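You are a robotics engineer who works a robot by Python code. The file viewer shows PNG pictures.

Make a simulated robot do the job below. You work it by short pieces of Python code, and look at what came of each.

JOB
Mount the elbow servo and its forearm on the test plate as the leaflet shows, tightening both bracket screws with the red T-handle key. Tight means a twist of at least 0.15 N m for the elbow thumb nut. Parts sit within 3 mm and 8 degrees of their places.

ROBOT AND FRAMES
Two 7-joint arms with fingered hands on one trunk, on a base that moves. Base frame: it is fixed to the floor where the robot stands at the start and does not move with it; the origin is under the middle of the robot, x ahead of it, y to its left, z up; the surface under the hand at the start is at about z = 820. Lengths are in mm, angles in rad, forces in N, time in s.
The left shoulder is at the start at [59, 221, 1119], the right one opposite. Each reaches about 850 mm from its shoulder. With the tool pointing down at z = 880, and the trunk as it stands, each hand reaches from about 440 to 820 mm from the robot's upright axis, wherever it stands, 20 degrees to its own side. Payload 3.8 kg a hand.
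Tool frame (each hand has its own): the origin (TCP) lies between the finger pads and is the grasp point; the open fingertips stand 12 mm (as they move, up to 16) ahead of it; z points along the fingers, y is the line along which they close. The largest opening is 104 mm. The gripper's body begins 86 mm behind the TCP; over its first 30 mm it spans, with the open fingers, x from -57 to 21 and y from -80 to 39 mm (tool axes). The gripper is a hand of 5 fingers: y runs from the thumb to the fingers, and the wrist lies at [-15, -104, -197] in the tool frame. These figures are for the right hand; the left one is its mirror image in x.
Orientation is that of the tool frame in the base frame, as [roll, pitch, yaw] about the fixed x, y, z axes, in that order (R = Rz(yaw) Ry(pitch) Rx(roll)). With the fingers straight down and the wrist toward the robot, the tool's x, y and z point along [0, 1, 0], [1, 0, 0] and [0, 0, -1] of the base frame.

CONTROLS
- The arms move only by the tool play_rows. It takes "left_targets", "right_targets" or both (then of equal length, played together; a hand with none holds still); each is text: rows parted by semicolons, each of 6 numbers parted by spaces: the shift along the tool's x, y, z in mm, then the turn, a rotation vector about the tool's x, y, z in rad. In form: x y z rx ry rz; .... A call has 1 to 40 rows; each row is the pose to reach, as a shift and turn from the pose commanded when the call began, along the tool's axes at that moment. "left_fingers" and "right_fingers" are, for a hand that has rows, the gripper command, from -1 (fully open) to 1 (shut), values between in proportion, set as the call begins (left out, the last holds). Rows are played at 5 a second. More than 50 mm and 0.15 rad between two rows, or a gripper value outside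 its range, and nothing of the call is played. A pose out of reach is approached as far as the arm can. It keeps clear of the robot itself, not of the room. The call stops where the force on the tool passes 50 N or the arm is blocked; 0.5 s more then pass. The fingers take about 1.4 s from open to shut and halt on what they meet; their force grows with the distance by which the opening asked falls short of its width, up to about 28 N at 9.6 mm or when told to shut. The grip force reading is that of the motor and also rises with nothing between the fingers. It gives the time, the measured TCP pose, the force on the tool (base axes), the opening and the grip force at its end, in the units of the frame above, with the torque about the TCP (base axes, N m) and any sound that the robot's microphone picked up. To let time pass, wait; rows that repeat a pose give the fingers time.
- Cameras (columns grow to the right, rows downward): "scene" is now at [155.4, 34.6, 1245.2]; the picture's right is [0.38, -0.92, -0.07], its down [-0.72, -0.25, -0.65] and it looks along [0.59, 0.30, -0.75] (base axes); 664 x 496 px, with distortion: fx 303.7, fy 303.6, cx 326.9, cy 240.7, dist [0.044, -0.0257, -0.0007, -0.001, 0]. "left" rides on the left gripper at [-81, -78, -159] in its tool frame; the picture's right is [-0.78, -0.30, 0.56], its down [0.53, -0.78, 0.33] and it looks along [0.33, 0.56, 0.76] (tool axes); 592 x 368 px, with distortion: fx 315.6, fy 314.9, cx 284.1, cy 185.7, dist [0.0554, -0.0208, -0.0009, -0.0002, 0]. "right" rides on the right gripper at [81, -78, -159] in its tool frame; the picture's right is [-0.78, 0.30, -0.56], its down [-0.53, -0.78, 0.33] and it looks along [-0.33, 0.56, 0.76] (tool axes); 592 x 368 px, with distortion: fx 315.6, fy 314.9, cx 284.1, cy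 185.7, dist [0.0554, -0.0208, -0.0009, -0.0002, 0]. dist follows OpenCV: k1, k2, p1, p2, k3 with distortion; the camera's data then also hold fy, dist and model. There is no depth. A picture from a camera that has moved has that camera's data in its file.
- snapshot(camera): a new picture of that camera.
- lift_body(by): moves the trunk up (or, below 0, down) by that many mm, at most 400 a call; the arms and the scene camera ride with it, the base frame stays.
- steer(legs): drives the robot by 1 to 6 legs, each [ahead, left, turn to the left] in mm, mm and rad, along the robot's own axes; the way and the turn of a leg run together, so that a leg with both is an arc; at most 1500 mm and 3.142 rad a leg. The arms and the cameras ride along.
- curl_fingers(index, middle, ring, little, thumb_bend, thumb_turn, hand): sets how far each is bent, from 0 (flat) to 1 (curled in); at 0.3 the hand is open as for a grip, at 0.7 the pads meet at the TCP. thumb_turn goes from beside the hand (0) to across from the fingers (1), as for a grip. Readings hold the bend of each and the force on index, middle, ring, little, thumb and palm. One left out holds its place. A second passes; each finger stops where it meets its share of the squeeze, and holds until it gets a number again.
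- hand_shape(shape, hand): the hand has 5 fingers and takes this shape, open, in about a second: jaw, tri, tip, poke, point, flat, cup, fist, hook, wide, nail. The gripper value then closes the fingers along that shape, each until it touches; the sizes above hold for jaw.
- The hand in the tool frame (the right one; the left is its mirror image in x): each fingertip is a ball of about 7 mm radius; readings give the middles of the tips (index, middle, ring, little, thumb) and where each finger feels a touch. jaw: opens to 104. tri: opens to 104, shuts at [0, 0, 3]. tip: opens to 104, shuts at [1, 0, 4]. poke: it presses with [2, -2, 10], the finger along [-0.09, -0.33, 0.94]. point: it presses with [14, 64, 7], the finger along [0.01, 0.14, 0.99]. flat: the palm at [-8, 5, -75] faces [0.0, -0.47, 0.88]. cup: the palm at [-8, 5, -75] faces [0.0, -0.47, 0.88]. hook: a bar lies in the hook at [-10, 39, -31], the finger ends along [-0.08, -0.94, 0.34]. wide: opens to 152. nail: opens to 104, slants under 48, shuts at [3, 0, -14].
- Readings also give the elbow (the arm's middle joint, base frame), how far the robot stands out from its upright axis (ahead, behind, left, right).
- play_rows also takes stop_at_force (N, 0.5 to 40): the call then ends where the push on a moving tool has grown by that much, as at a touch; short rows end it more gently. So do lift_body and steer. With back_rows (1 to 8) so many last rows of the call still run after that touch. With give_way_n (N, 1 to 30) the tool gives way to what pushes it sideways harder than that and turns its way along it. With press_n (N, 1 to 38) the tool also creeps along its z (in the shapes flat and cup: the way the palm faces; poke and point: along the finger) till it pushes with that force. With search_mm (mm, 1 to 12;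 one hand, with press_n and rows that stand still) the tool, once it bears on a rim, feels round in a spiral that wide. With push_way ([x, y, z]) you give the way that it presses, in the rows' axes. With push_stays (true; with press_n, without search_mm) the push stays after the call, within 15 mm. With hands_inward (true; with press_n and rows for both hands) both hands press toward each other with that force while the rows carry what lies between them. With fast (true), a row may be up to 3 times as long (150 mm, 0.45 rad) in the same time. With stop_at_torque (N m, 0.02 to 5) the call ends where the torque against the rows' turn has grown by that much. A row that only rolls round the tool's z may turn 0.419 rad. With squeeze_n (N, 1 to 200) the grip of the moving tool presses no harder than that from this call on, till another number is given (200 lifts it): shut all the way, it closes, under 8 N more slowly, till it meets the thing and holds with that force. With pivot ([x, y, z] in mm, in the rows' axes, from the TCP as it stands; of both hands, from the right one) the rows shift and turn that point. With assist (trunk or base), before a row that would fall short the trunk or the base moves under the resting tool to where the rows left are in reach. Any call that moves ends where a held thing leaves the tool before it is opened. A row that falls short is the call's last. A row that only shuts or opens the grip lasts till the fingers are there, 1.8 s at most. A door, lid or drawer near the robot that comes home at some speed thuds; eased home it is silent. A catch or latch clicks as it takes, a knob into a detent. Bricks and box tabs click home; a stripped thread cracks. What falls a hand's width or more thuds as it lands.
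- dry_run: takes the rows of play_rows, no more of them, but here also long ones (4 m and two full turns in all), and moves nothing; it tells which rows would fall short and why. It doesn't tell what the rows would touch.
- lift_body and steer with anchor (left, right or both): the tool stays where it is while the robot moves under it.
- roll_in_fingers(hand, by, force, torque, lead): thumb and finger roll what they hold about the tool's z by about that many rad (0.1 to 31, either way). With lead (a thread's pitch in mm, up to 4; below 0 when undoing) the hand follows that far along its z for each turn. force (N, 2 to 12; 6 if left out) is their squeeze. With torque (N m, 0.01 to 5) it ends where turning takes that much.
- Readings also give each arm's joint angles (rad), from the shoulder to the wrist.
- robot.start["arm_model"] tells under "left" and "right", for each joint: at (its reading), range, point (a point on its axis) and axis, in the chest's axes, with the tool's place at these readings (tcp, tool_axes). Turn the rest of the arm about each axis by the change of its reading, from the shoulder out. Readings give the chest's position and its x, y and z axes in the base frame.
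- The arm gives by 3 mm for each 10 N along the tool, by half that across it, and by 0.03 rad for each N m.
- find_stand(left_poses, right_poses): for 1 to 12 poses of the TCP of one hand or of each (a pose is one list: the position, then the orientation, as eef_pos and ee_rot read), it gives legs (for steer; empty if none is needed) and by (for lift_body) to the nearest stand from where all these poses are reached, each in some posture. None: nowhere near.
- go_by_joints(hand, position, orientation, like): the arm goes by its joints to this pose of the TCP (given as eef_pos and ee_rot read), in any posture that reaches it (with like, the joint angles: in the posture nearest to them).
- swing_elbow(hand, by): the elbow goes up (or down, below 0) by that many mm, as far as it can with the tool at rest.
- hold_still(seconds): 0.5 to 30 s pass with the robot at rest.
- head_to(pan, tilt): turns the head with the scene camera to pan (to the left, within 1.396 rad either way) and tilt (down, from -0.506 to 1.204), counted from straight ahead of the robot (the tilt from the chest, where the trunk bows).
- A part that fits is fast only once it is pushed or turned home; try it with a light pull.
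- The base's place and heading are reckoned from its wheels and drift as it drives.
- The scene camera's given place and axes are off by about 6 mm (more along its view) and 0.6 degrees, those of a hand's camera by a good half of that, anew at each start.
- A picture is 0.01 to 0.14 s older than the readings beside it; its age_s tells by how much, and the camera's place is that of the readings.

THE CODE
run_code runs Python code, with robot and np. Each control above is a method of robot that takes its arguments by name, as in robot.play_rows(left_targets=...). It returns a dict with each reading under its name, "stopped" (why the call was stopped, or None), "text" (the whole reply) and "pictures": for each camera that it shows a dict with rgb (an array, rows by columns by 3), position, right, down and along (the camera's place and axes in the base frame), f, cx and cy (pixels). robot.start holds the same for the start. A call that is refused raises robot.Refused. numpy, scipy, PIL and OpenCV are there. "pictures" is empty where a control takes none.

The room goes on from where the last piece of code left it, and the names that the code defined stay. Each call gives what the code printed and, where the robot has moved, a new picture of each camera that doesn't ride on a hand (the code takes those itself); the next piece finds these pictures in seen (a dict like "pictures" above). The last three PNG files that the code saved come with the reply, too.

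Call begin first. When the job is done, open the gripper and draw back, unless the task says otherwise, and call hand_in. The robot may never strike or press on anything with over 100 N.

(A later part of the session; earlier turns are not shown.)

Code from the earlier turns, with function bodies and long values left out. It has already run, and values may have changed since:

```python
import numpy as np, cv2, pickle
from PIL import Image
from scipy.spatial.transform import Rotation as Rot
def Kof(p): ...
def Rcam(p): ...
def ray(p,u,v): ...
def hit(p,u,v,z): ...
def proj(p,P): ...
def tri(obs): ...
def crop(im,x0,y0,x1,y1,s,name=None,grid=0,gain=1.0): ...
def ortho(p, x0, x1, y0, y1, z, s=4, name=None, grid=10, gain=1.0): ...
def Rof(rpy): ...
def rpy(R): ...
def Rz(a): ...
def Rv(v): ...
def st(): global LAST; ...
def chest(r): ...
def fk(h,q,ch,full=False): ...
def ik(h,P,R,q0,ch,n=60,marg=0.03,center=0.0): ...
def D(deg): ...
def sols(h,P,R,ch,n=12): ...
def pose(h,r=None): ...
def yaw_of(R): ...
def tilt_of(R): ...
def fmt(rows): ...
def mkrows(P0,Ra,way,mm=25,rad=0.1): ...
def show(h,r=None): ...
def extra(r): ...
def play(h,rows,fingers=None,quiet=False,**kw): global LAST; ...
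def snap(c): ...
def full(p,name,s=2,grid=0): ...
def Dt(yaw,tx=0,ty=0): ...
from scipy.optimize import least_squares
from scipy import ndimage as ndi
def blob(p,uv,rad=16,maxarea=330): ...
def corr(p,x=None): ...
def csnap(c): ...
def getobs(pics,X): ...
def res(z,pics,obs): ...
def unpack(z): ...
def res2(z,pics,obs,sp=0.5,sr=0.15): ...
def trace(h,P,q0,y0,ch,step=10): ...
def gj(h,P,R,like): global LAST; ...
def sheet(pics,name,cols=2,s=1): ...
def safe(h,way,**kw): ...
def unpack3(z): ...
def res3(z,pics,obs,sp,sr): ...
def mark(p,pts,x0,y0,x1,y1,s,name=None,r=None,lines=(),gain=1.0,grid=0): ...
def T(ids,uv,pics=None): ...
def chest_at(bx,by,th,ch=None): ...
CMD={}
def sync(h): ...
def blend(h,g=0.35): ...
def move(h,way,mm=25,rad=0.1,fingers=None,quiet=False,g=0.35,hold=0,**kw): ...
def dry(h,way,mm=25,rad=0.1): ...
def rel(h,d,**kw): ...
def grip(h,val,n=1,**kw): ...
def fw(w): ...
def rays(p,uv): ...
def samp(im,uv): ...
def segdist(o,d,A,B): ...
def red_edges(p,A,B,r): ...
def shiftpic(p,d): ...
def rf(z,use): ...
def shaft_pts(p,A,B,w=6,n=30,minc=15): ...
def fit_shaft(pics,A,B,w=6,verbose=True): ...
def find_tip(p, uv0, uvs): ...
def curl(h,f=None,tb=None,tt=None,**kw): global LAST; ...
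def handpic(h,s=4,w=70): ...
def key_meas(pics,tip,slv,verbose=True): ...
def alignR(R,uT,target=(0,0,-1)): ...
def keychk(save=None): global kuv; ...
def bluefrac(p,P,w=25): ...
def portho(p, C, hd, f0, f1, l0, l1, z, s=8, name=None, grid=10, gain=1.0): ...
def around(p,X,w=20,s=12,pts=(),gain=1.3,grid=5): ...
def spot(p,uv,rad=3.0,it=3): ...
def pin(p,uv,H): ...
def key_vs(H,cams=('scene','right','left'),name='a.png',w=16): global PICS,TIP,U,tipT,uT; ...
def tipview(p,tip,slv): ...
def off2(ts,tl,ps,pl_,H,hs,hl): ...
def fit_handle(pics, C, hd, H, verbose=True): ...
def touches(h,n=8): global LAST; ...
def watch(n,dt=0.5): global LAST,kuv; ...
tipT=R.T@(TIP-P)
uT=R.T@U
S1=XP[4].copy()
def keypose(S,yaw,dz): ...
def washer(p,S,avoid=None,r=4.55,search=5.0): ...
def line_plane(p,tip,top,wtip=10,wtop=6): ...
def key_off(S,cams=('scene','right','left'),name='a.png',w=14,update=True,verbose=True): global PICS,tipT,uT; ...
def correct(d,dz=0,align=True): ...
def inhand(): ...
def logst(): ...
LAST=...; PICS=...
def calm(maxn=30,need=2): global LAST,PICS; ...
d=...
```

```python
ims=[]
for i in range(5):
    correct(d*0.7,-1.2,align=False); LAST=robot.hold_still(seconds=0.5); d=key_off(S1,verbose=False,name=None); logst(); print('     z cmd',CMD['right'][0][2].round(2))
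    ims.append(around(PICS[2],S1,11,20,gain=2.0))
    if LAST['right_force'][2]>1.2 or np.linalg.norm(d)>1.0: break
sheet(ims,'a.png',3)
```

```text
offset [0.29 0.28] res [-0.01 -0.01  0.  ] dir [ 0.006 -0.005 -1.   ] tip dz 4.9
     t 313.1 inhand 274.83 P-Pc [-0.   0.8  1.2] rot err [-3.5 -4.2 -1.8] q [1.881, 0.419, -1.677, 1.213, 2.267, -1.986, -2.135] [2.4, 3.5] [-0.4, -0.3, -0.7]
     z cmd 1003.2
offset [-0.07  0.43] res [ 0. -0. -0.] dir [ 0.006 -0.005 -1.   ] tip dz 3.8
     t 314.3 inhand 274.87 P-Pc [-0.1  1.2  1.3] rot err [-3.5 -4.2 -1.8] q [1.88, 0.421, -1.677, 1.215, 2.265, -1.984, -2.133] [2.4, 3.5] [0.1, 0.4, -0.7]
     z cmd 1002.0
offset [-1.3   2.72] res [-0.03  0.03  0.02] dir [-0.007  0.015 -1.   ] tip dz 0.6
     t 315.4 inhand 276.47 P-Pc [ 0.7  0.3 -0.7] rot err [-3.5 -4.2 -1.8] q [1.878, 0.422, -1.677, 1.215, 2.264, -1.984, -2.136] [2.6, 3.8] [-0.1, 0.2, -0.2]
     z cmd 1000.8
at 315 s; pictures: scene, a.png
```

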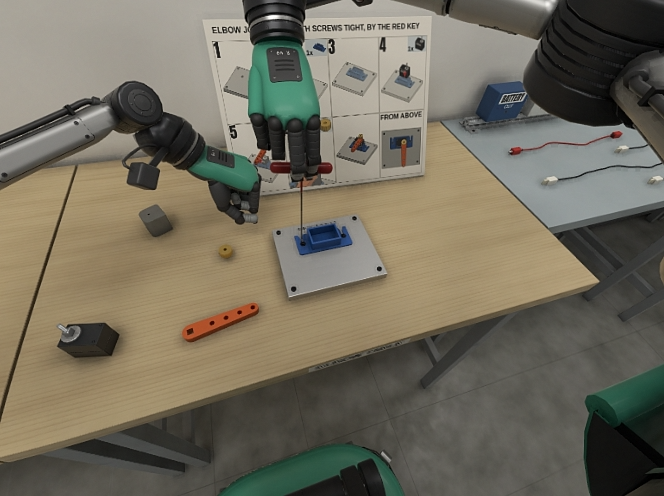

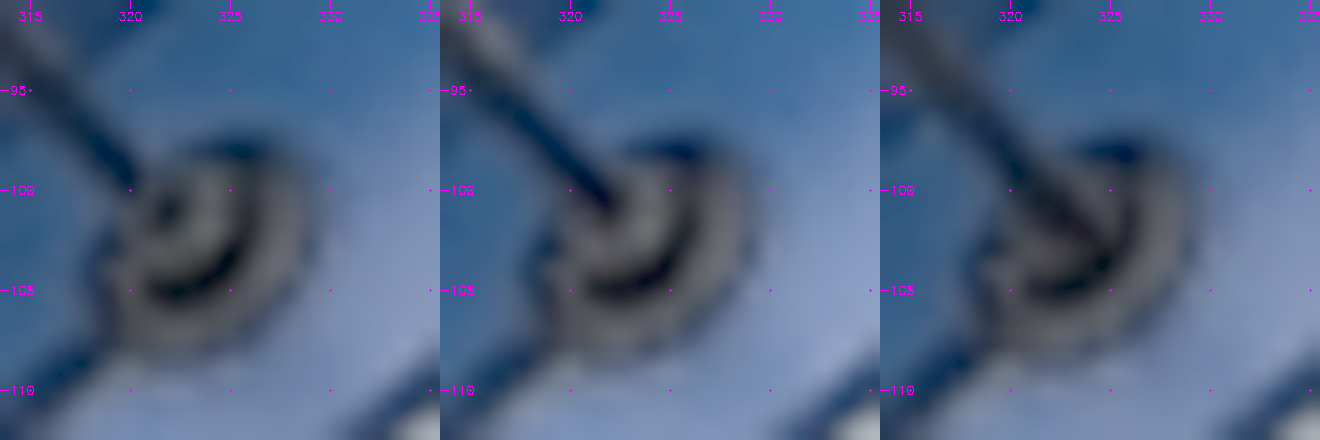

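```python
rel('right',[0,0,2.5],g=0,quiet=True)
grip('right',1,n=1,squeeze_n=12)
def fwatch(n,dt=0.6):
    global LAST,PICS
    for i in range(n):
        LAST=robot.hold_still(seconds=dt); PICS=[csnap('right')]
        print(LAST['time_s'],inhand(),LAST['right_grip_width'],LAST['right_finger forces'],LAST['right_gripper_force'],[LAST['right_fingertips'][k] for k in(0,1,4)],[None if x is None else x[2] for x in LAST['right_touch']])
fwatch(12)
crop(PICS[0],170,170,370,330,4,'a.png')
```

```text
[right] t=316.5 P=[ 481.9   22.2 1004.9] yaw=-170.1 tilt=0.7 F=[-0.3, -0.6, -0.6] T=[-0.01, 0.03, -0.01] w=8.7 ff=[4.1, 6.5, 0.1, 0.1, 10.5, 0.0] el=[399.4, -215.9, 1187.6] stop=None
   > left_mean force: [0.04, 0.16, -0.04]
   > right_mean force: [-0.14, -0.2, -0.22]
   > right_touch: [[8.9, 6.8, 3.2], [-8.3, 4.9, 3.4], -, -, [-0.4, -5.8, 1.8]]
   > right joints allow a turn about the tool's z of: [5.411, -0.873]
317.1 278.14 8.1 [4.0, 6.5, 0.0, 0.0, 10.5, 0.0] 11.9 [[8.8, 10.9, 4.6], [-7.7, 8.6, 2.8], [0.7, -11.0, 4.0]] [3.2, 2.7, None, None, 2.5]
317.7 278.14 8.1 [4.0, 6.5, 0.0, 0.0, 10.5, 0.0] 11.9 [[8.8, 10.9, 4.6], [-7.7, 8.6, 2.8], [0.7, -11.0, 4.0]] [3.2, 2.6, None, None, 2.2]
318.3 278.14 8.1 [4.0, 6.5, 0.1, 0.0, 10.6, 0.1] 11.7 [[8.8, 10.9, 4.6], [-7.7, 8.6, 2.8], [0.7, -11.0, 4.0]] [2.9, 2.3, None, None, 1.4]
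318.9 277.3 7.2 [4.5, 6.1, 0.0, 0.1, 10.5, 0.0] 12.0 [[8.8, 10.9, 4.6], [-7.7, 8.6, 2.8], [0.7, -11.0, 4.0]] [2.9, 2.9, None, None, 2.0]
319.5 277.25 7.2 [4.5, 6.1, 0.0, 0.0, 10.5, 0.0] 11.8 [[8.8, 10.9, 4.6], [-7.7, 8.6, 2.8], [0.7, -11.0, 4.0]] [2.5, 2.9, None, None, 2.7]
320.1 277.26 7.2 [4.4, 6.1, 0.1, 0.1, 10.6, 0.0] 12.3 [[8.8, 10.9, 4.6], [-7.7, 8.6, 2.8], [0.7, -11.0, 4.0]] [3.9, 3.0, None, None, 1.6]
320.7 277.25 7.2 [4.5, 6.1, 0.0, 0.1, 10.4, 0.1] 12.0 [[8.8, 10.9, 4.6], [-7.7, 8.6, 2.8], [0.7, -11.0, 4.0]] [3.2, 2.9, None, None, 2.3]
321.3 277.26 7.2 [4.6, 6.1, 0.1, 0.0, 10.4, 0.0] 12.1 [[8.8, 10.9, 4.6], [-7.7, 8.6, 2.8], [0.7, -11.0, 4.0]] [3.2, 2.8, None, None, 2.5]
321.9 277.95 7.5 [4.4, 6.6, 0.0, 0.1, 11.1, 0.0] 11.8 [[8.8, 10.9, 4.6], [-7.7, 8.6, 2.8], [0.7, -11.0, 4.0]] [2.7, 3.2, None, None, 2.0]
322.5 277.95 7.5 [4.4, 6.6, 0.0, 0.1, 11.2, 0.0] 11.7 [[8.8, 10.9, 4.6], [-7.7, 8.6, 2.8], [0.7, -11.0, 4.0]] [2.9, 3.0, None, None, 2.3]
323.1 277.95 7.5 [4.5, 6.6, 0.0, 0.0, 11.1, 0.0] 11.5 [[8.8, 10.9, 4.6], [-7.7, 8.6, 2.8], [0.7, -11.0, 4.0]] [2.8, 3.0, None, None, 1.6]
323.7 277.95 7.5 [4.5, 6.5, 0.0, 0.0, 11.1, 0.1] 12.5 [[8.8, 10.9, 4.6], [-7.7, 8.6, 2.8], [0.7, -11.0, 4.0]] [3.1, 2.3, None, None, 2.0]
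at 324 s; pictures: scene, a.png
```

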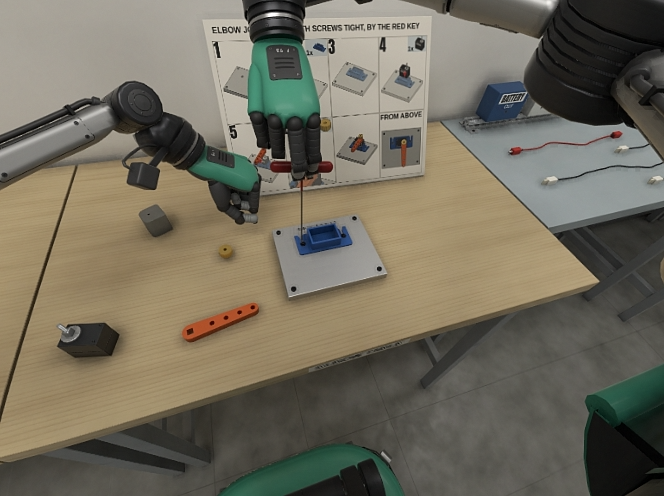

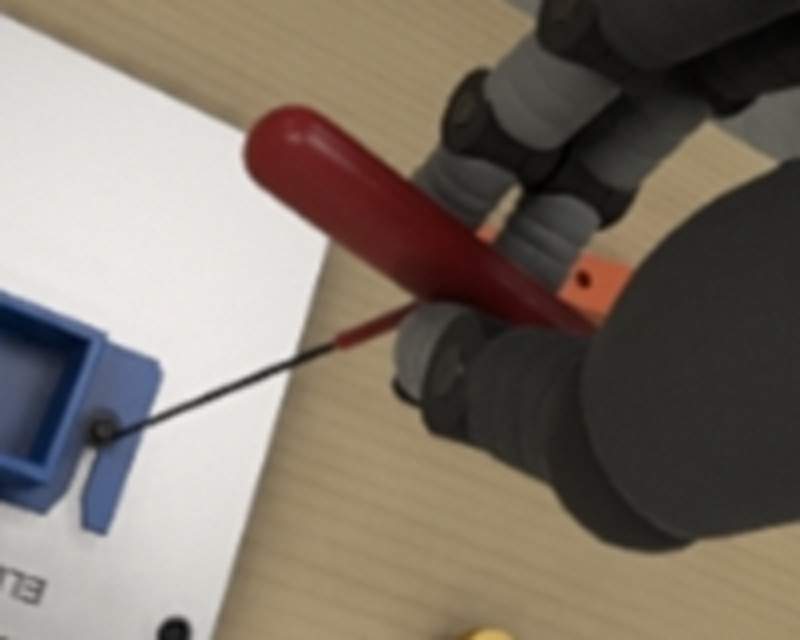

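```python
d=key_off(S1,verbose=False,name=None); logst()
for i in range(5):
    correct(d,0,align=(i==0)); d=key_off(S1,verbose=False,name=None); logst()
    if np.linalg.norm(d)<0.35: break
ims=[around(PICS[2],S1,11,20,gain=2.0)]
for i in range(5):
    correct(d*0.7,-1.3,align=False); d=key_off(S1,verbose=False,name=None); logst(); print('     z cmd',CMD['right'][0][2].round(2))
    ims.append(around(PICS[2],S1,11,20,gain=2.0))
    if LAST['right_force'][2]>1.8 or np.linalg.norm(d)>0.9: break
sheet(ims,'a.png',3)
```

```text
offset [1.18 2.62] res [-0.  0. -0.] dir [ 0.012  0.017 -1.   ] tip dz 5.4
     t 323.7 inhand 277.96 P-Pc [-0.5 -0.3  1.6] rot err [-3.5 -4.2 -1.8] q [1.88, 0.422, -1.674, 1.215, 2.265, -1.988, -2.133] [4.5, 6.5] [-0.3, 0.3, 0.1]
offset [0.07 0.99] res [-0.01 -0.   -0.  ] dir [ 0.002  0.    -1.   ] tip dz 3.5
     t 324.4 inhand 277.98 P-Pc [ 0.1  0.1 -0.3] rot err [ 3.7 -1.6 -2.9] q [1.876, 0.405, -1.677, 1.187, 2.269, -2.005, -2.131] [4.5, 6.6] [-0.3, -0.6, 0.0]
offset [-0.5  -0.25] res [ 0.15 -0.14 -0.07] dir [ 0.001  0.002 -1.   ] tip dz 3.2
     t 324.9 inhand 278.02 P-Pc [-0.4  0.  -0.6] rot err [ 4.1 -3.6 -3.9] q [1.878, 0.408, -1.676, 1.194, 2.269, -2.005, -2.128] [4.6, 6.6] [-0.1, 0.2, -0.3]
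offset [-0.31 -0.15] res [ 0.15 -0.14  0.07] dir [-0.     0.003 -1.   ] tip dz 2.8
     t 325.3 inhand 278.03 P-Pc [-0.6 -0.1 -1. ] rot err [ 4.1 -3.6 -3.9] q [1.876, 0.407, -1.676, 1.192, 2.267, -2.005, -2.129] [4.6, 6.6] [0.0, 0.3, -0.9]
offset [ 0.01 -0.09] res [ 0.13 -0.13  0.06] dir [ 0.     0.003 -1.   ] tip dz 4.7
     t 325.7 inhand 278.03 P-Pc [0.3 0.2 2.2] rot err [ 4.1 -3.6 -3.9] q [1.876, 0.407, -1.677, 1.19, 2.265, -2.005, -2.131] [4.5, 6.6] [0.2, -1.0, -1.0]
     z cmd 1002.04
offset [0.38 0.11] res [ 0.17 -0.16  0.08] dir [-0.002  0.004 -1.   ] tip dz 2.3
     t 326.2 inhand 278.02 P-Pc [1.2 0.2 1.1] rot err [ 3.7 -1.6 -2.9] q [1.873, 0.405, -1.677, 1.189, 2.264, -2.004, -2.133] [4.4, 6.6] [-0.3, 0.1, -0.6]
     z cmd 1000.74
offset [0.11 0.42] res [ 0.04 -0.04 -0.02] dir [-0.003  0.005 -1.   ] tip dz 0.5
     t 326.8 inhand 277.9 P-Pc [1.1 0.5 0.6] rot err [ 4.1 -3.6 -3.9] q [1.869, 0.405, -1.677, 1.189, 2.26, -2.002, -2.135] [4.5, 6.6] [-1.2, 0.0, 0.3]
     z cmd 999.44
offset [-0.21  0.38] res [ 0.14 -0.13  0.06] dir [ 0.002  0.009 -1.   ] tip dz -0.3
     t 327.5 inhand 278.91 P-Pc [ 0.7 -0.3  1.1] rot err [ 4.1 -3.6 -3.9] q [1.868, 0.41, -1.677, 1.197, 2.26, -1.998, -2.133] [4.4, 6.6] [0.2, -0.5, 2.2]
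     z cmd 998.14
at 327 s; pictures: scene, a.png
```

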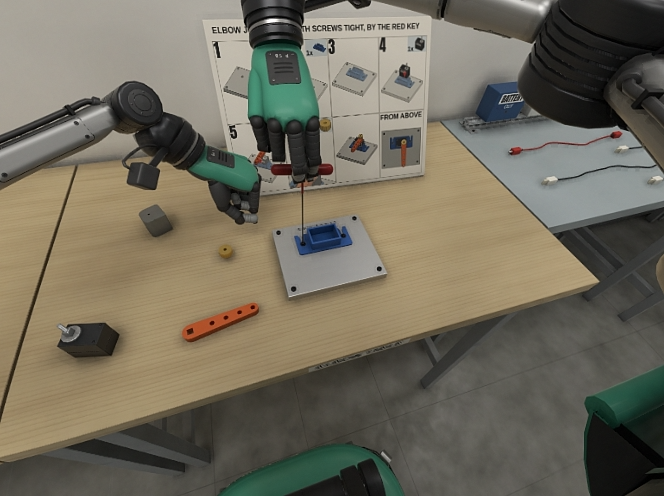

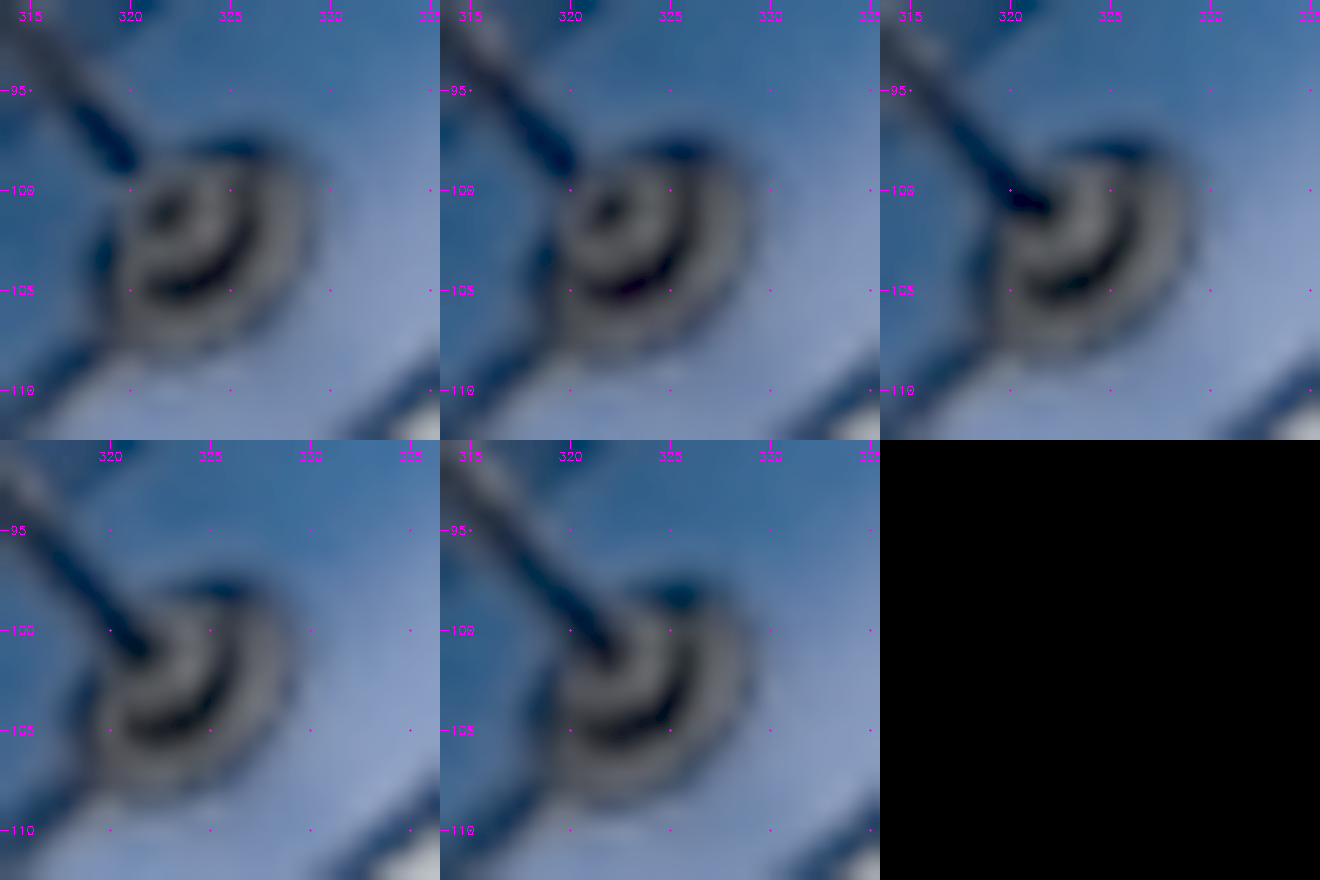

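```python
def turn(S,deg,press=3,tq=0.15,step=0.1,recenter=None,quiet=False):
    P0,Ra=CMD['right'];n=max(1,int(np.ceil(abs(np.radians(deg))/step)));rows=[]
    c=P0+Ra@(tipT-uT*157); sh=np.zeros(3) if recenter is None else np.r_[recenter[:2],0]
    for i in range(1,n+1):
        Q=Rz(-np.radians(deg)*i/n);p=c+Q@(P0-c)+sh*min(1,i/3);Ri=Q@Ra
        rows.append(np.r_[Ra.T@(p-P0),Rot.from_matrix(Ra.T@Ri).as_rotvec()])
    kw={}
    if press: kw['press_n']=press
    if tq: kw['stop_at_torque']=tq
    r=play('right',rows,None,True,**kw)
    Pm,Rm=pose('right')
    if r['stopped'] or 'out of reach' in r['text']: sync('right')
    else:
        CMD['right']=(np.r_[p[:2],Pm[2]-0.3*(press or 0)],Ri)
    if not quiet:
        show('right'); 
        for l in r['text'].split('\n'):
            if not l.startswith(('left_','right_','time_s','trunk travel','robot x','stands out','chest ','head pan','stopped')) or 'right_touch' in l: print('   >',l)
    return r
REF1=PICS[2]
turn(S1,70); d=key_off(S1,verbose=False,name=None)
sheet([around(PICS[2],S1,11,20,gain=2.0),crop(PICS[1],170,170,370,330,3)],'a.png',2)
```

```text
[right] t=330.5 P=[483.8  21.6 997.9] yaw=119.9 tilt=1.9 F=[0.4, 0.8, 2.2] T=[0.03, -0.01, 0.02] w=8.9 ff=[4.9, 6.6, 0.0, 0.0, 11.5, 0.1] el=[367.1, -333.8, 1173.1] stop=None
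   > right_touch: [[9.7, 5.8, 2.0], [-6.9, 4.8, 2.0], -, -, [1.1, -5.8, 1.8]]
   > right joints allow a turn about the tool's z of: [4.189, -2.094]
offset [-0.5  0.5] res [ 0.02 -0.03 -0.02] dir [ 0.002  0.01  -1.   ] tip dz -1.6
at 330 s; pictures: scene, a.png
```

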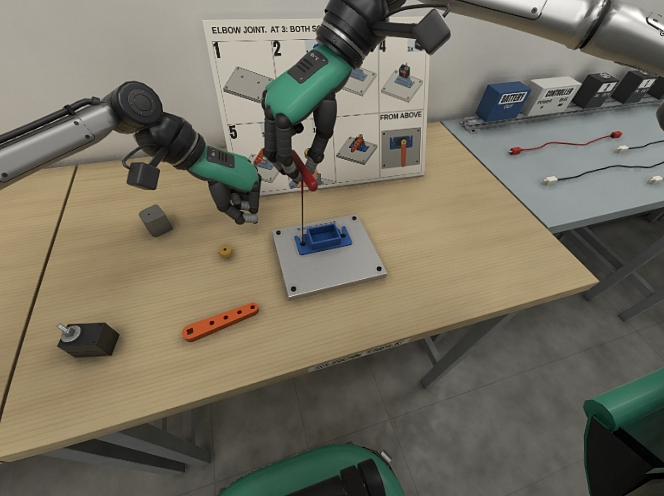

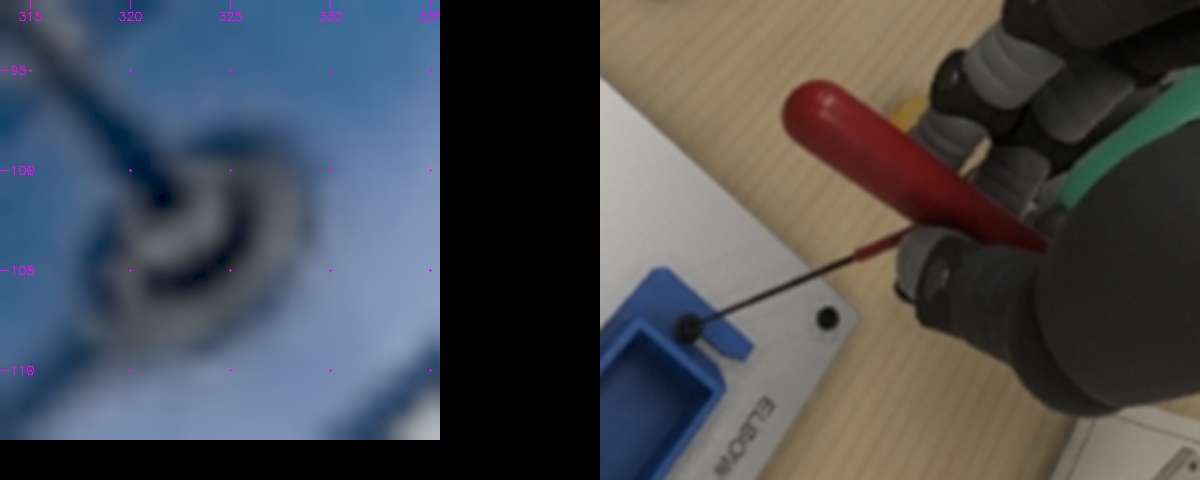

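```python
def patch_shift(p0,p1,pts,S=None):
    # subpixel shift of the pixels 'pts' (n x 2 in p0) in p1, with gain and offset per channel
    a=ndi.gaussian_filter(p0['rgb'].astype(float),(0.7,0.7,0));b=ndi.gaussian_filter(p1['rgb'].astype(float),(0.7,0.7,0))
    v0=samp(a,pts);init=np.zeros(2) if S is None else proj(p1,S)[0]-proj(p0,S)[0]
    def f(z):
        v=np.stack([ndi.map_coordinates(b[...,k],[pts[:,1]+z[1],pts[:,0]+z[0]],order=3,mode='nearest') for k in range(3)],-1)
        return (v*z[2]+z[3]-v0).ravel()
    best=None
    for du in(-2,0,2):
        for dv in(-2,0,2):
            z=np.r_[init+[du,dv],1,0];c=np.abs(f(z)).mean()
            if best is None or c<best[0]: best=(c,z)
    s=least_squares(f,best[1],loss='soft_l1',f_scale=3,diff_step=None,x_scale=[1,1,.1,10]);return s.x[:2]
def sink(p0,p1,S):
    c,_=washer(p0,S);dn=proj(p0,S-[0,0,1])[0]-proj(p0,S)[0];dnu=dn/np.linalg.norm(dn);nn=np.array([-dnu[1],dnu[0]])
    X,Y=np.meshgrid(np.arange(-30,31.),np.arange(-30,31.));q=np.c_[X.ravel(),Y.ravel()];r=np.linalg.norm(q,axis=1);sh=(np.abs(q@nn)<4)&(q@dnu<1)
    k=p0['f']/((S-p0['position'])@p0['along'])
    a=patch_shift(p0,p1,c+q[(r>7*k)&(r<22*k)&~sh],S);b=patch_shift(p0,p1,c+q[(r<4.9*k)&~sh],S)
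    print('sink mm',round((b-a)@dnu/np.linalg.norm(dn),2),'side px',round((b-a)@nn,2),'frame',a.round(2))
sink(REF1,PICS[2],S1)
for k in range(3):
    turn(S1,60); d=key_off(S1,verbose=False,name=None); sink(REF1,PICS[2],S1)
    if LAST['stopped'] or np.linalg.norm(d)>1.5: break
sheet([around(PICS[2],S1,11,20,gain=2.0),crop(PICS[1],170,170,370,330,3)],'a.png',2)
```

```text
sink mm -0.03 side px 0.05 frame [0.03 0.46]
[right] t=333.2 P=[483.   20.4 998.4] yaw=59.9 tilt=1.8 F=[-0.1, 0.3, 2.8] T=[0.0, -0.05, 0.02] w=9.0 ff=[5.1, 6.6, 0.0, 0.0, 11.4, 0.0] el=[326.5, -393.1, 1186.7] stop=None
   > right_touch: [[9.6, 5.7, 1.9], [-7.9, 5.3, 1.2], -, -, [0.9, -5.6, 1.4]]
   > right joints allow a turn about the tool's z of: [3.142, -3.142]
offset [-0.17  0.42] res [-0.18 -0.11 -0.02] dir [ 0.007  0.009 -1.   ] tip dz -1.1
sink mm 0.02 side px -0.03 frame [-0.13  0.18]
[right] t=335.9 P=[482.9  20.2 998.3] yaw=0.0 tilt=2.3 F=[-0.2, -1.2, 2.3] T=[0.01, 0.0, 0.02] w=9.1 ff=[5.0, 6.4, 0.0, 0.1, 11.4, 0.0] el=[365.1, -326.0, 1207.3] stop=None
   > right_touch: [[10.9, 6.6, 2.3], [-7.5, 5.2, 0.9], -, -, [0.8, -5.9, 2.9]]
   > right joints allow a turn about the tool's z of: [1.92, -4.189]
offset [0.11 0.3 ] res [ 0.16 -0.2   0.12] dir [ 0.001  0.005 -1.   ] tip dz -1.2
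sink mm -0.15 side px -0.08 frame [-0.16 -0.08]
[right] t=338.5 P=[481.2  21.7 998.5] yaw=-60.0 tilt=2.2 F=[-0.1, 0.6, 2.1] T=[0.02, 0.06, -0.02] w=9.1 ff=[5.2, 6.5, 0.0, 0.1, 11.6, 0.1] el=[393.5, -219.2, 1225.0] stop=None
   > right_touch: [[10.4, 6.0, 1.6], [-8.6, 5.5, 1.7], -, -, [0.6, -5.8, 2.2]]
   > right joints allow a turn about the tool's z of: [0.873, -5.236]
offset [0.21 0.26] res [-0.01  0.01 -0.01] dir [ 0.007 -0.004 -1.   ] tip dz -1.0
sink mm -0.04 side px -0.21 frame [-0.22 -0.11]
at 339 s; pictures: scene, a.png
```

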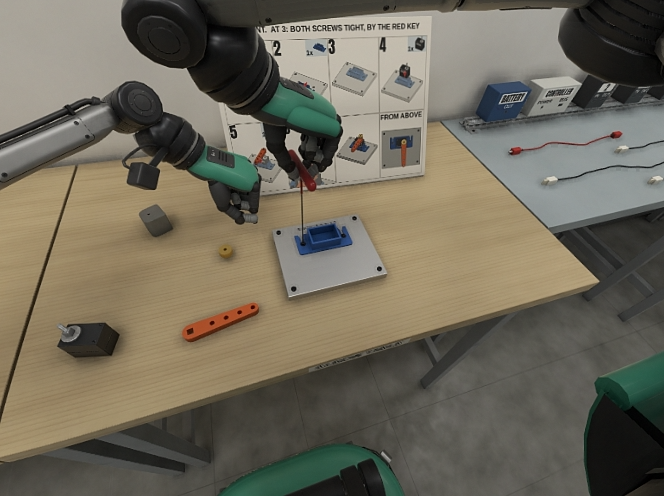

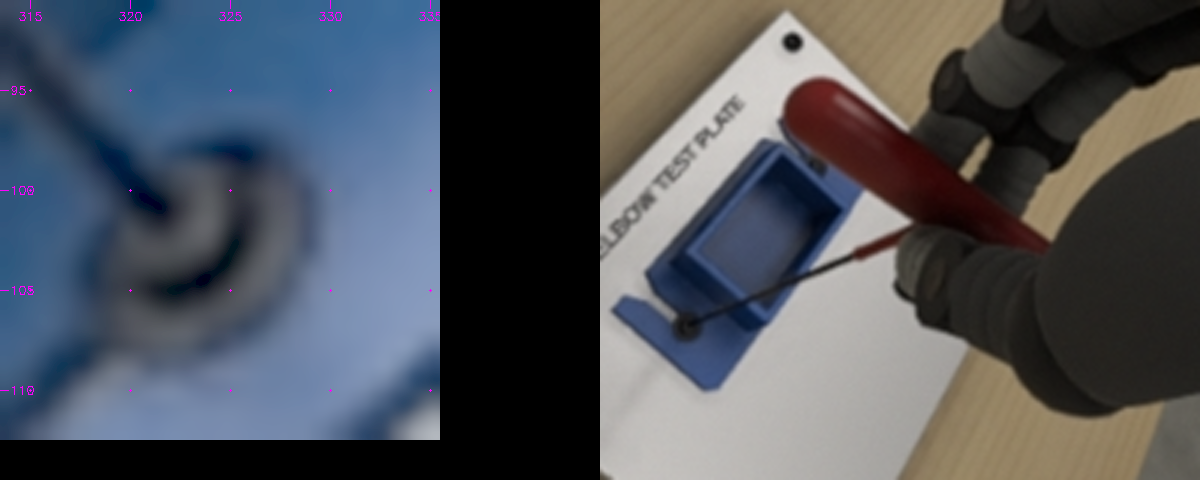

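```python
def key_h(S,d,sc=None):
    sc=sc or [p for p in PICS if p['cam']=='scene'][0]; P,R=pose('right');u=R@uT
    c,_=washer(sc,S);q=pin(sc,c,S);hs=np.arange(100,135,0.25);X=S+d+u[None]*(hs/u[2])[:,None];uv=proj(q,X)
    im=q['rgb'].astype(float);t=uv[-1]-uv[0];t/=np.linalg.norm(t);n=np.array([-t[1],t[0]])
    red=im[...,0]-im[...,1];v=np.mean([samp(red,uv+k*n) for k in(-1,-.5,0,.5,1)],0)
    lo=v[:20].mean();hi=v[-30:].mean();return round(float(hs[-1]-np.clip((v-lo)/(hi-lo),-0.2,1.2).sum()*0.25),2)
print(key_h(S1,d))
for pn in (2,5,7,7):
    move('right',[(CMD['right'][0],None)],hold=5,press_n=pn,quiet=True); d=key_off(S1,verbose=False,name=None)
    print(pn,'h',key_h(S1,d),LAST['right_eef_pos'],LAST.get('right_mean force'),LAST['right_finger forces'],[None if x is None else x[2] for x in LAST['right_touch']])
uv=proj(PICS[0],S1)[0]; crop(PICS[0],uv[0]-40,uv[1]-100,uv[0]+40,uv[1]+15,8,'a.png',10)
```

```text
121.39
offset [0.23 0.06] res [ 0.  0. -0.] dir [ 0.006 -0.007 -1.   ] tip dz -1.1
2 h 122.44 [481.4, 21.9, 998.4] [0.18, 0.22, 1.82] [5.0, 6.4, 0.1, 0.0, 11.1, 0.1] [2.1, 1.9, None, None, 2.1]
offset [0.34 0.08] res [-0.12  0.14 -0.11] dir [ 0.008 -0.001 -1.   ] tip dz -1.2
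5 h 119.43 [481.5, 21.4, 998.3] [-0.08, -0.01, 4.21] [5.0, 6.7, 0.1, 0.0, 11.3, 0.0] [1.7, 1.3, None, None, 2.8]
offset [0.2  0.03] res [-0.08 -0.09 -0.07] dir [ 0.007 -0.004 -1.   ] tip dz -2.1
7 h 121.54 [482.3, 21.8, 997.4] [-0.4, 0.1, 6.25] [5.1, 6.6, 0.1, 0.1, 11.4, 0.1] [2.0, 1.6, None, None, 2.1]
offset [0.22 0.03] res [-0.09 -0.1  -0.08] dir [ 0.007 -0.005 -1.   ] tip dz -2.0
7 h 121.5 [482.3, 21.8, 997.5] [-0.03, -0.08, 6.6] [5.1, 6.6, 0.0, 0.0, 11.3, 0.0] [2.4, 1.6, None, None, 2.5]
at 345 s; pictures: scene, a.png
```

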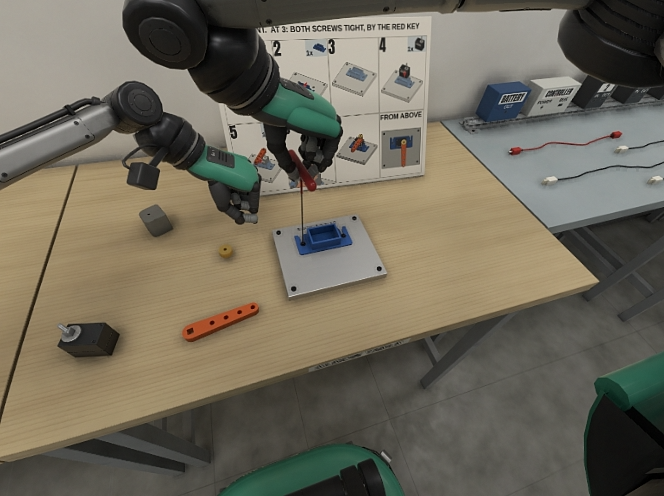

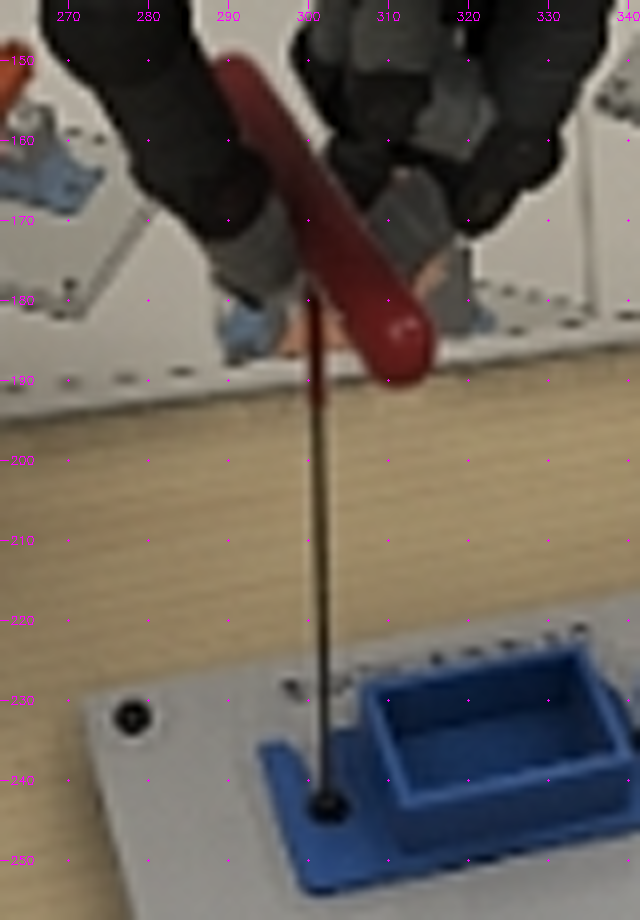

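```python
move('right',[(CMD['right'][0],None)],hold=4,press_n=2.5,quiet=True); show('right')
pl=csnap('left'); Pl,Rl=pose('left'); CT=Rl.T@(pl['position']-Pl); CRt=Rl.T@Rcam(pl); print(CT)
def cam_pose(C,X,uv,roll,CT=CT,CRt=CRt):
    # tool pose that puts the left camera at C with X at pixel uv; roll 0: picture's right = world down
    v=np.array(X,float)-C;v/=np.linalg.norm(v);r=np.array([0,0,-1.]);r=r-v*(r@v);r/=np.linalg.norm(r);W=Rv(v*np.radians(roll))@np.array([r,np.cross(v,r),v]).T
    c=np.array([(uv[0]-284.1)/315.6,(uv[1]-185.7)/315,1]);c/=np.linalg.norm(c);r=np.array([1.,0,0]);r=r-c*(r@c);r/=np.linalg.norm(r);Cc=np.array([r,np.cross(c,r),c]).T
    R=W@Cc.T@CRt.T; return np.array(C,float)-R@CT,R
CH=chest(LAST); q0=np.array(LAST['left_joint angles'])
for az,dist,z,uv,roll in [(-45,190,885,(370,80),0),(-60,190,885,(370,80),0),(-60,190,885,(360,70),-25),(-60,190,885,(360,70),25),(-75,190,885,(370,80),0),(-30,190,885,(370,80),0)]:
    C=S1-dist*np.array([np.cos(np.radians(az)),np.sin(np.radians(az)),0]);C[2]=z
    P,R=cam_pose(C,S1,uv,roll); q,e,el=ik('left',P,R,q0,CH,center=0.1); _,_,pts,_=fk('left',q,CH,True)
    print(az,roll,'C',C.round(),'TCP',P.round(),'q',q.round(2),round(e,1),'el',el.round(),'wrist',pts[5].round(),'little',(P+R@[45,30,-20]).round(),'thumb',(P+R@[0,-52,-60]).round(),'turn',np.degrees(Rot.from_matrix(R@Rl.T).magnitude()).round())
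```

```text
[right] t=345.7 P=[481.6  22.1 998.2] yaw=-59.9 tilt=2.3 F=[-0.3, 0.6, 2.0] T=[-0.01, -0.01, -0.04] w=7.0 ff=[4.4, 6.8, 0.0, 0.0, 11.2, 0.0] el=[390.9, -221.0, 1223.4] stop=None
[ -82.074  -77.733 -158.136]
-45 0 C [349. 157. 885.] TCP [537. 104. 884.] q [ 0.94  0.7  -1.2   1.89  0.54 -0.32 -0.48] 0.0 el [120. 436. 985.] wrist [365. 215. 974.] little [549.  92. 939.] thumb [479. 156. 902.] turn 57.0
-60 0 C [389. 187. 885.] TCP [556.  88. 884.] q [ 0.97  0.6  -1.12  1.67  1.73 -0.41 -1.72] 0.0 el [142. 417. 981.] wrist [419. 240. 974.] little [564.  72. 939.] thumb [514. 152. 902.] turn 56.0
-60 -25 C [389. 187. 885.] TCP [558. 105. 835.] q [ 0.94  0.55 -1.08  1.51  1.77 -0.52 -1.42] 0.0 el [146. 405. 971.] wrist [440. 259. 947.] little [588. 102. 884.] thumb [515. 168. 858.] turn 40.0
-60 25 C [389. 187. 885.] TCP [543.  72. 917.] q [ 1.28  0.7  -1.52  1.83  1.42 -0.1  -1.61] 0.0 el [ 158.  446. 1045.] wrist [387. 216. 989.] little [530.  45. 966.] thumb [498. 136. 934.] turn 75.0
-75 0 C [435. 206. 885.] TCP [571.  67. 884.] q [ 0.92  0.38 -0.89  1.38  1.9  -0.85 -2.1 ] 0.0 el [170. 366. 959.] wrist [477. 249. 974.] little [575.  50. 939.] thumb [546. 140. 902.] turn 60.0
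-30 0 C [319. 117. 885.] TCP [514. 115. 884.] q [ 0.84  0.69 -1.19  2.05 -0.08 -0.63  0.08] 0.0 el [105. 428. 966.] wrist [319. 178. 974.] little [529. 106. 939.] thumb [444. 150. 902.] turn 60.0
at 346 s; pictures: scene
```

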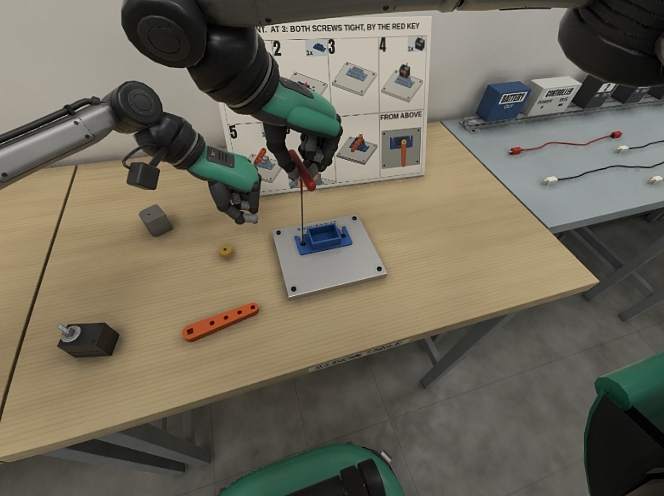

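```python
C=S1-185*np.array([np.cos(np.radians(-60)),np.sin(np.radians(-60)),0]);C[2]=888
P,R=cam_pose(C,S1,(370,75),-8); print(P)
safe('left',[(CMD['left'][0]+[10,0,35],None),(P+[0,15,30],R),(P,R)],mm=10,rad=0.07,stop_at_force=8); st(); show('right'); print(LAST['left_joint angles'])
pl=csnap('left'); full(pl,'b.png'); Image.fromarray(np.rot90(around(pl,S1+[0,0,2],22,20,gain=1.8),-1)).save('a.png')
```

```text
[562.068  91.448 869.684]
[left] t=351.6 P=[562.1  91.7 869.8] yaw=-90.2 tilt=50.1 F=[-0.3, 1.1, 0.6] T=[0.01, -0.02, -0.01] w=0.1 ff=[0.0, 0.0, 0.0, 0.0, 0.1, 0.0] el=[148.6, 416.8, 986.3] stop=None
   > right_touch: [[9.3, 6.9, 2.4], [-7.5, 5.4, 1.9], -, -, [-0.5, -6.2, 2.3]]
   > left joints allow a turn about the tool's z of: [1.92, -0.175]
[right] t=352.1 P=[481.4  21.9 997.8] yaw=-59.9 tilt=2.2 F=[0.4, -0.3, 2.8] T=[0.01, 0.04, 0.0] w=8.0 ff=[4.9, 7.1, 0.1, 0.0, 11.8, 0.0] el=[390.3, -221.5, 1229.6] stop=None
[1.023, 0.586, -1.18, 1.609, 1.731, -0.405, -1.571]
at 352 s; pictures: scene, b.png, a.png
```

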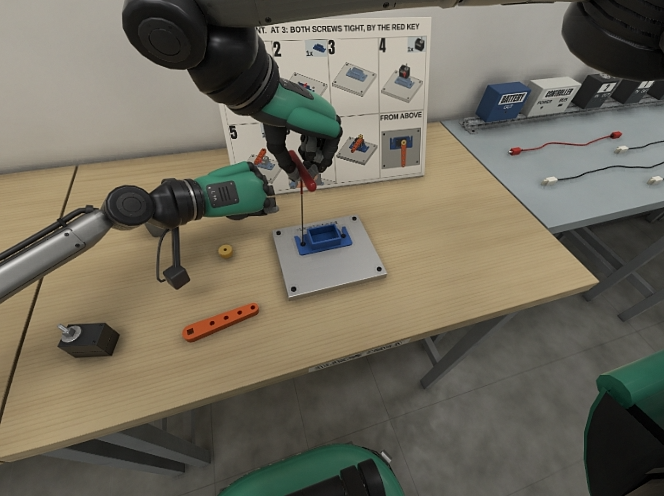

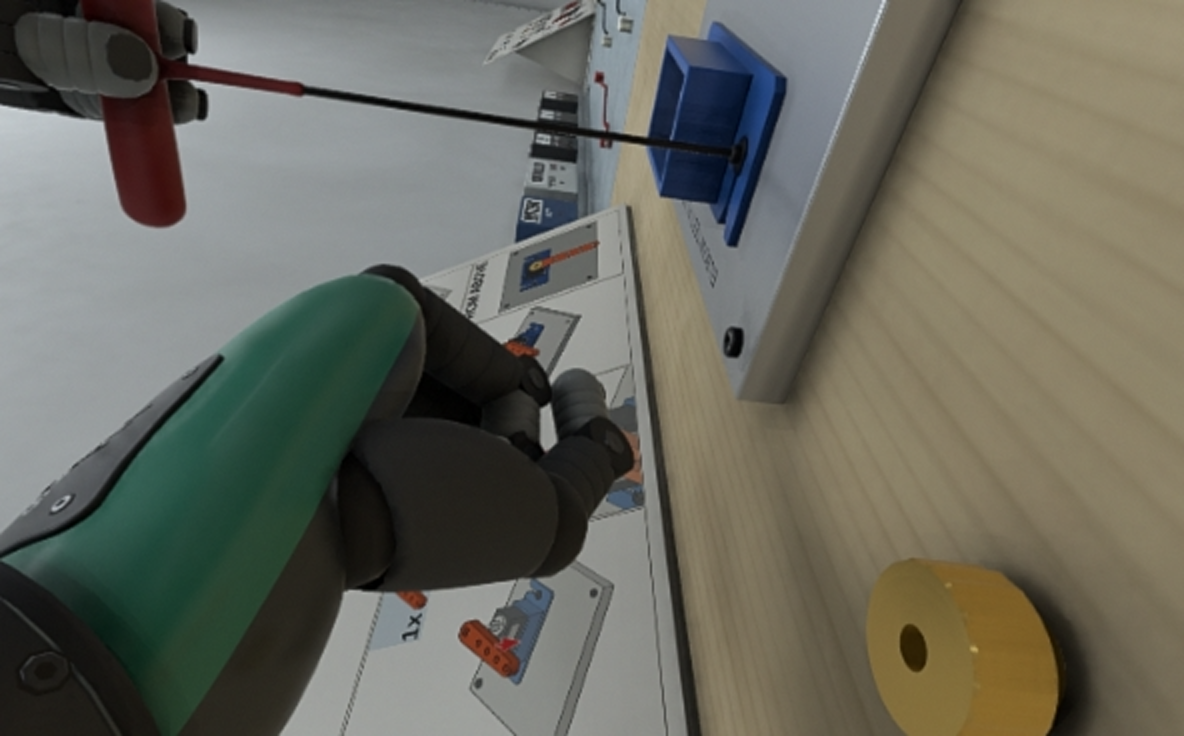

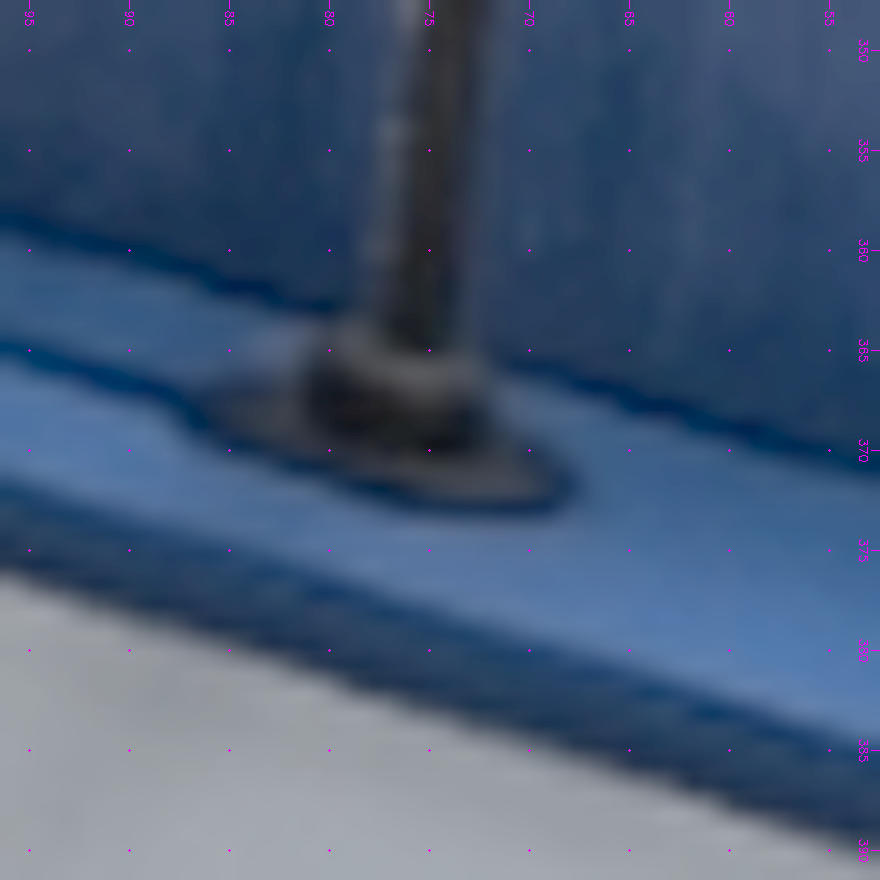

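```python
def heights(p,S,d=np.zeros(3),hs=np.arange(-3,130,0.1)):
    P,R=pose('right');tip=P+R@tipT;top=P+R@(tipT-uT*108);L=line_plane(p,tip,top);N=L[0]
    # points of the shaft's line at heights hs, taken in the upright plane through S that faces the camera
    o=p['position'];v=S-o;v[2]=0;v/=np.linalg.norm(v);w=np.array([-v[1],v[0],0]);u=R@uT
    X=S+hs[:,None]*np.array([0,0,1.])+(hs/u[2]*(u@v))[:,None]*v;X=X-((X-o)@N/(w@N))[:,None]*w
    return X,proj(p,X),hs
def sleeve_h(p,S):
    X,uv,hs=heights(p,S,hs=np.arange(103,138,0.1));t=uv[-1]-uv[0];t/=np.linalg.norm(t);n=np.array([-t[1],t[0]]);im=p['rgb'].astype(float)
    v=np.mean([samp(im[...,0]-im[...,1],uv+k*n) for k in(-1.5,-.75,0,.75,1.5)],0);lo=v[:30].mean();hi=v[-40:].mean();f=(v-lo)/(hi-lo);k=np.where(f>0.5)[0][0]
    a=max(k-30,0);b=min(k+30,len(f));return round(float(hs[b-1]-np.clip(f[a:b],-.2,1.2).sum()*0.1),2)
def pinned_left(S,ref=None):
    p=csnap('left'); return p
pA=csnap('left'); print('sleeve',sleeve_h(pA,S1))
zc=CMD['right'][0].copy(); rel('right',[0,0,6],mm=2,g=0); st(); pB=dict(pA); pB['rgb']=csnap('left')['rgb']; print('sleeve',sleeve_h(pB,S1))
X,uv,hs=heights(pB,S1,hs=np.arange(-3,14,0.5)); print(np.c_[hs,uv,samp(pB['rgb'],uv)].round(1))
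sheet([np.rot90(around(p,S1+[0,0,4],20,16,gain=1.8),-1) for p in (pA,pB)],'a.png')
```

```text
sleeve 118.73
[right] t=352.9 P=[ 481.1   22.9 1002.9] yaw=-59.9 tilt=2.1 F=[0.5, 0.2, 0.6] T=[-0.01, 0.0, -0.01] w=8.0 ff=[4.7, 7.2, 0.0, 0.0, 11.8, 0.0] el=[389.0, -219.7, 1230.9] stop=None
   > right_touch: [[8.4, 6.3, 3.5], [-8.2, 5.1, 1.5], -, -, [0.6, -6.1, 2.0]]
   > right joints allow a turn about the tool's z of: [0.873, -5.236]
sleeve 122.98
[[ -3.  377.8  81.1  10.8  26.2  52. ]
 [ -2.5 376.9  80.9   7.7  25.1  55.8]
 [ -2.  376.   80.8  26.6  47.8  85.1]
 [ -1.5 375.2  80.7  36.7  61.1 103.8]
 [ -1.  374.3  80.5  37.   62.  106.4]
 [ -0.5 373.4  80.4  36.2  58.7  98.9]
 [  0.  372.5  80.3  25.1  42.1  73.1]
 [  0.5 371.7  80.2  11.2  21.2  41.1]
 [  1.  370.8  80.   13.3  17.9  28.5]
 [  1.5 369.9  79.9  13.8  16.7  21.3]
 [  2.  369.   79.8   4.7   6.5   9.3]
 [  2.5 368.1  79.7   4.1   5.4   7.5]
 [  3.  367.3  79.5   5.2   6.6   9.4]
 [  3.5 366.4  79.4  10.6  12.6  16.9]
 [  4.  365.5  79.3  21.   24.1  30.5]
 [  4.5 364.6  79.1  23.1  27.6  37.1]
 [  5.  363.7  79.   13.3  20.2  33.8]
 [  5.5 362.9  78.9   8.8  18.1  36.3]
 [  6.  362.   78.8   7.3  18.3  38.3]
 [  6.5 361.1  78.6  10.1  19.9  38.9]
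 [  7.  360.2  78.5  10.9  18.8  34.2]
 [  7.5 359.3  78.4   9.1  14.   25. ]
 [  8.  358.4  78.2   8.4  10.7  17.8]
 [  8.5 357.6  78.1   9.3  10.4  14.7]
 [  9.  356.7  78.   10.3  11.   14.1]
 [  9.5 355.8  77.9  10.7  11.   14.6]
 [ 10.  354.9  77.7  11.1  11.6  15.4]
 [ 10.5 354.   77.6  12.7  13.1  17. ]
 [ 11.  353.1  77.5  14.2  14.7  18.3]
 [ 11.5 352.3  77.3  13.6  15.   18.2]
 [ 12.  351.4  77.2  14.2  15.5  18.5]
 [ 12.5 350.5  77.1  15.   16.   18.6]
 [ 13.  349.6  76.9  15.   15.7  18. ]
 [ 13.5 348.7  76.8  15.   14.9  17.8]]
at 353 s; pictures: scene, a.png
```

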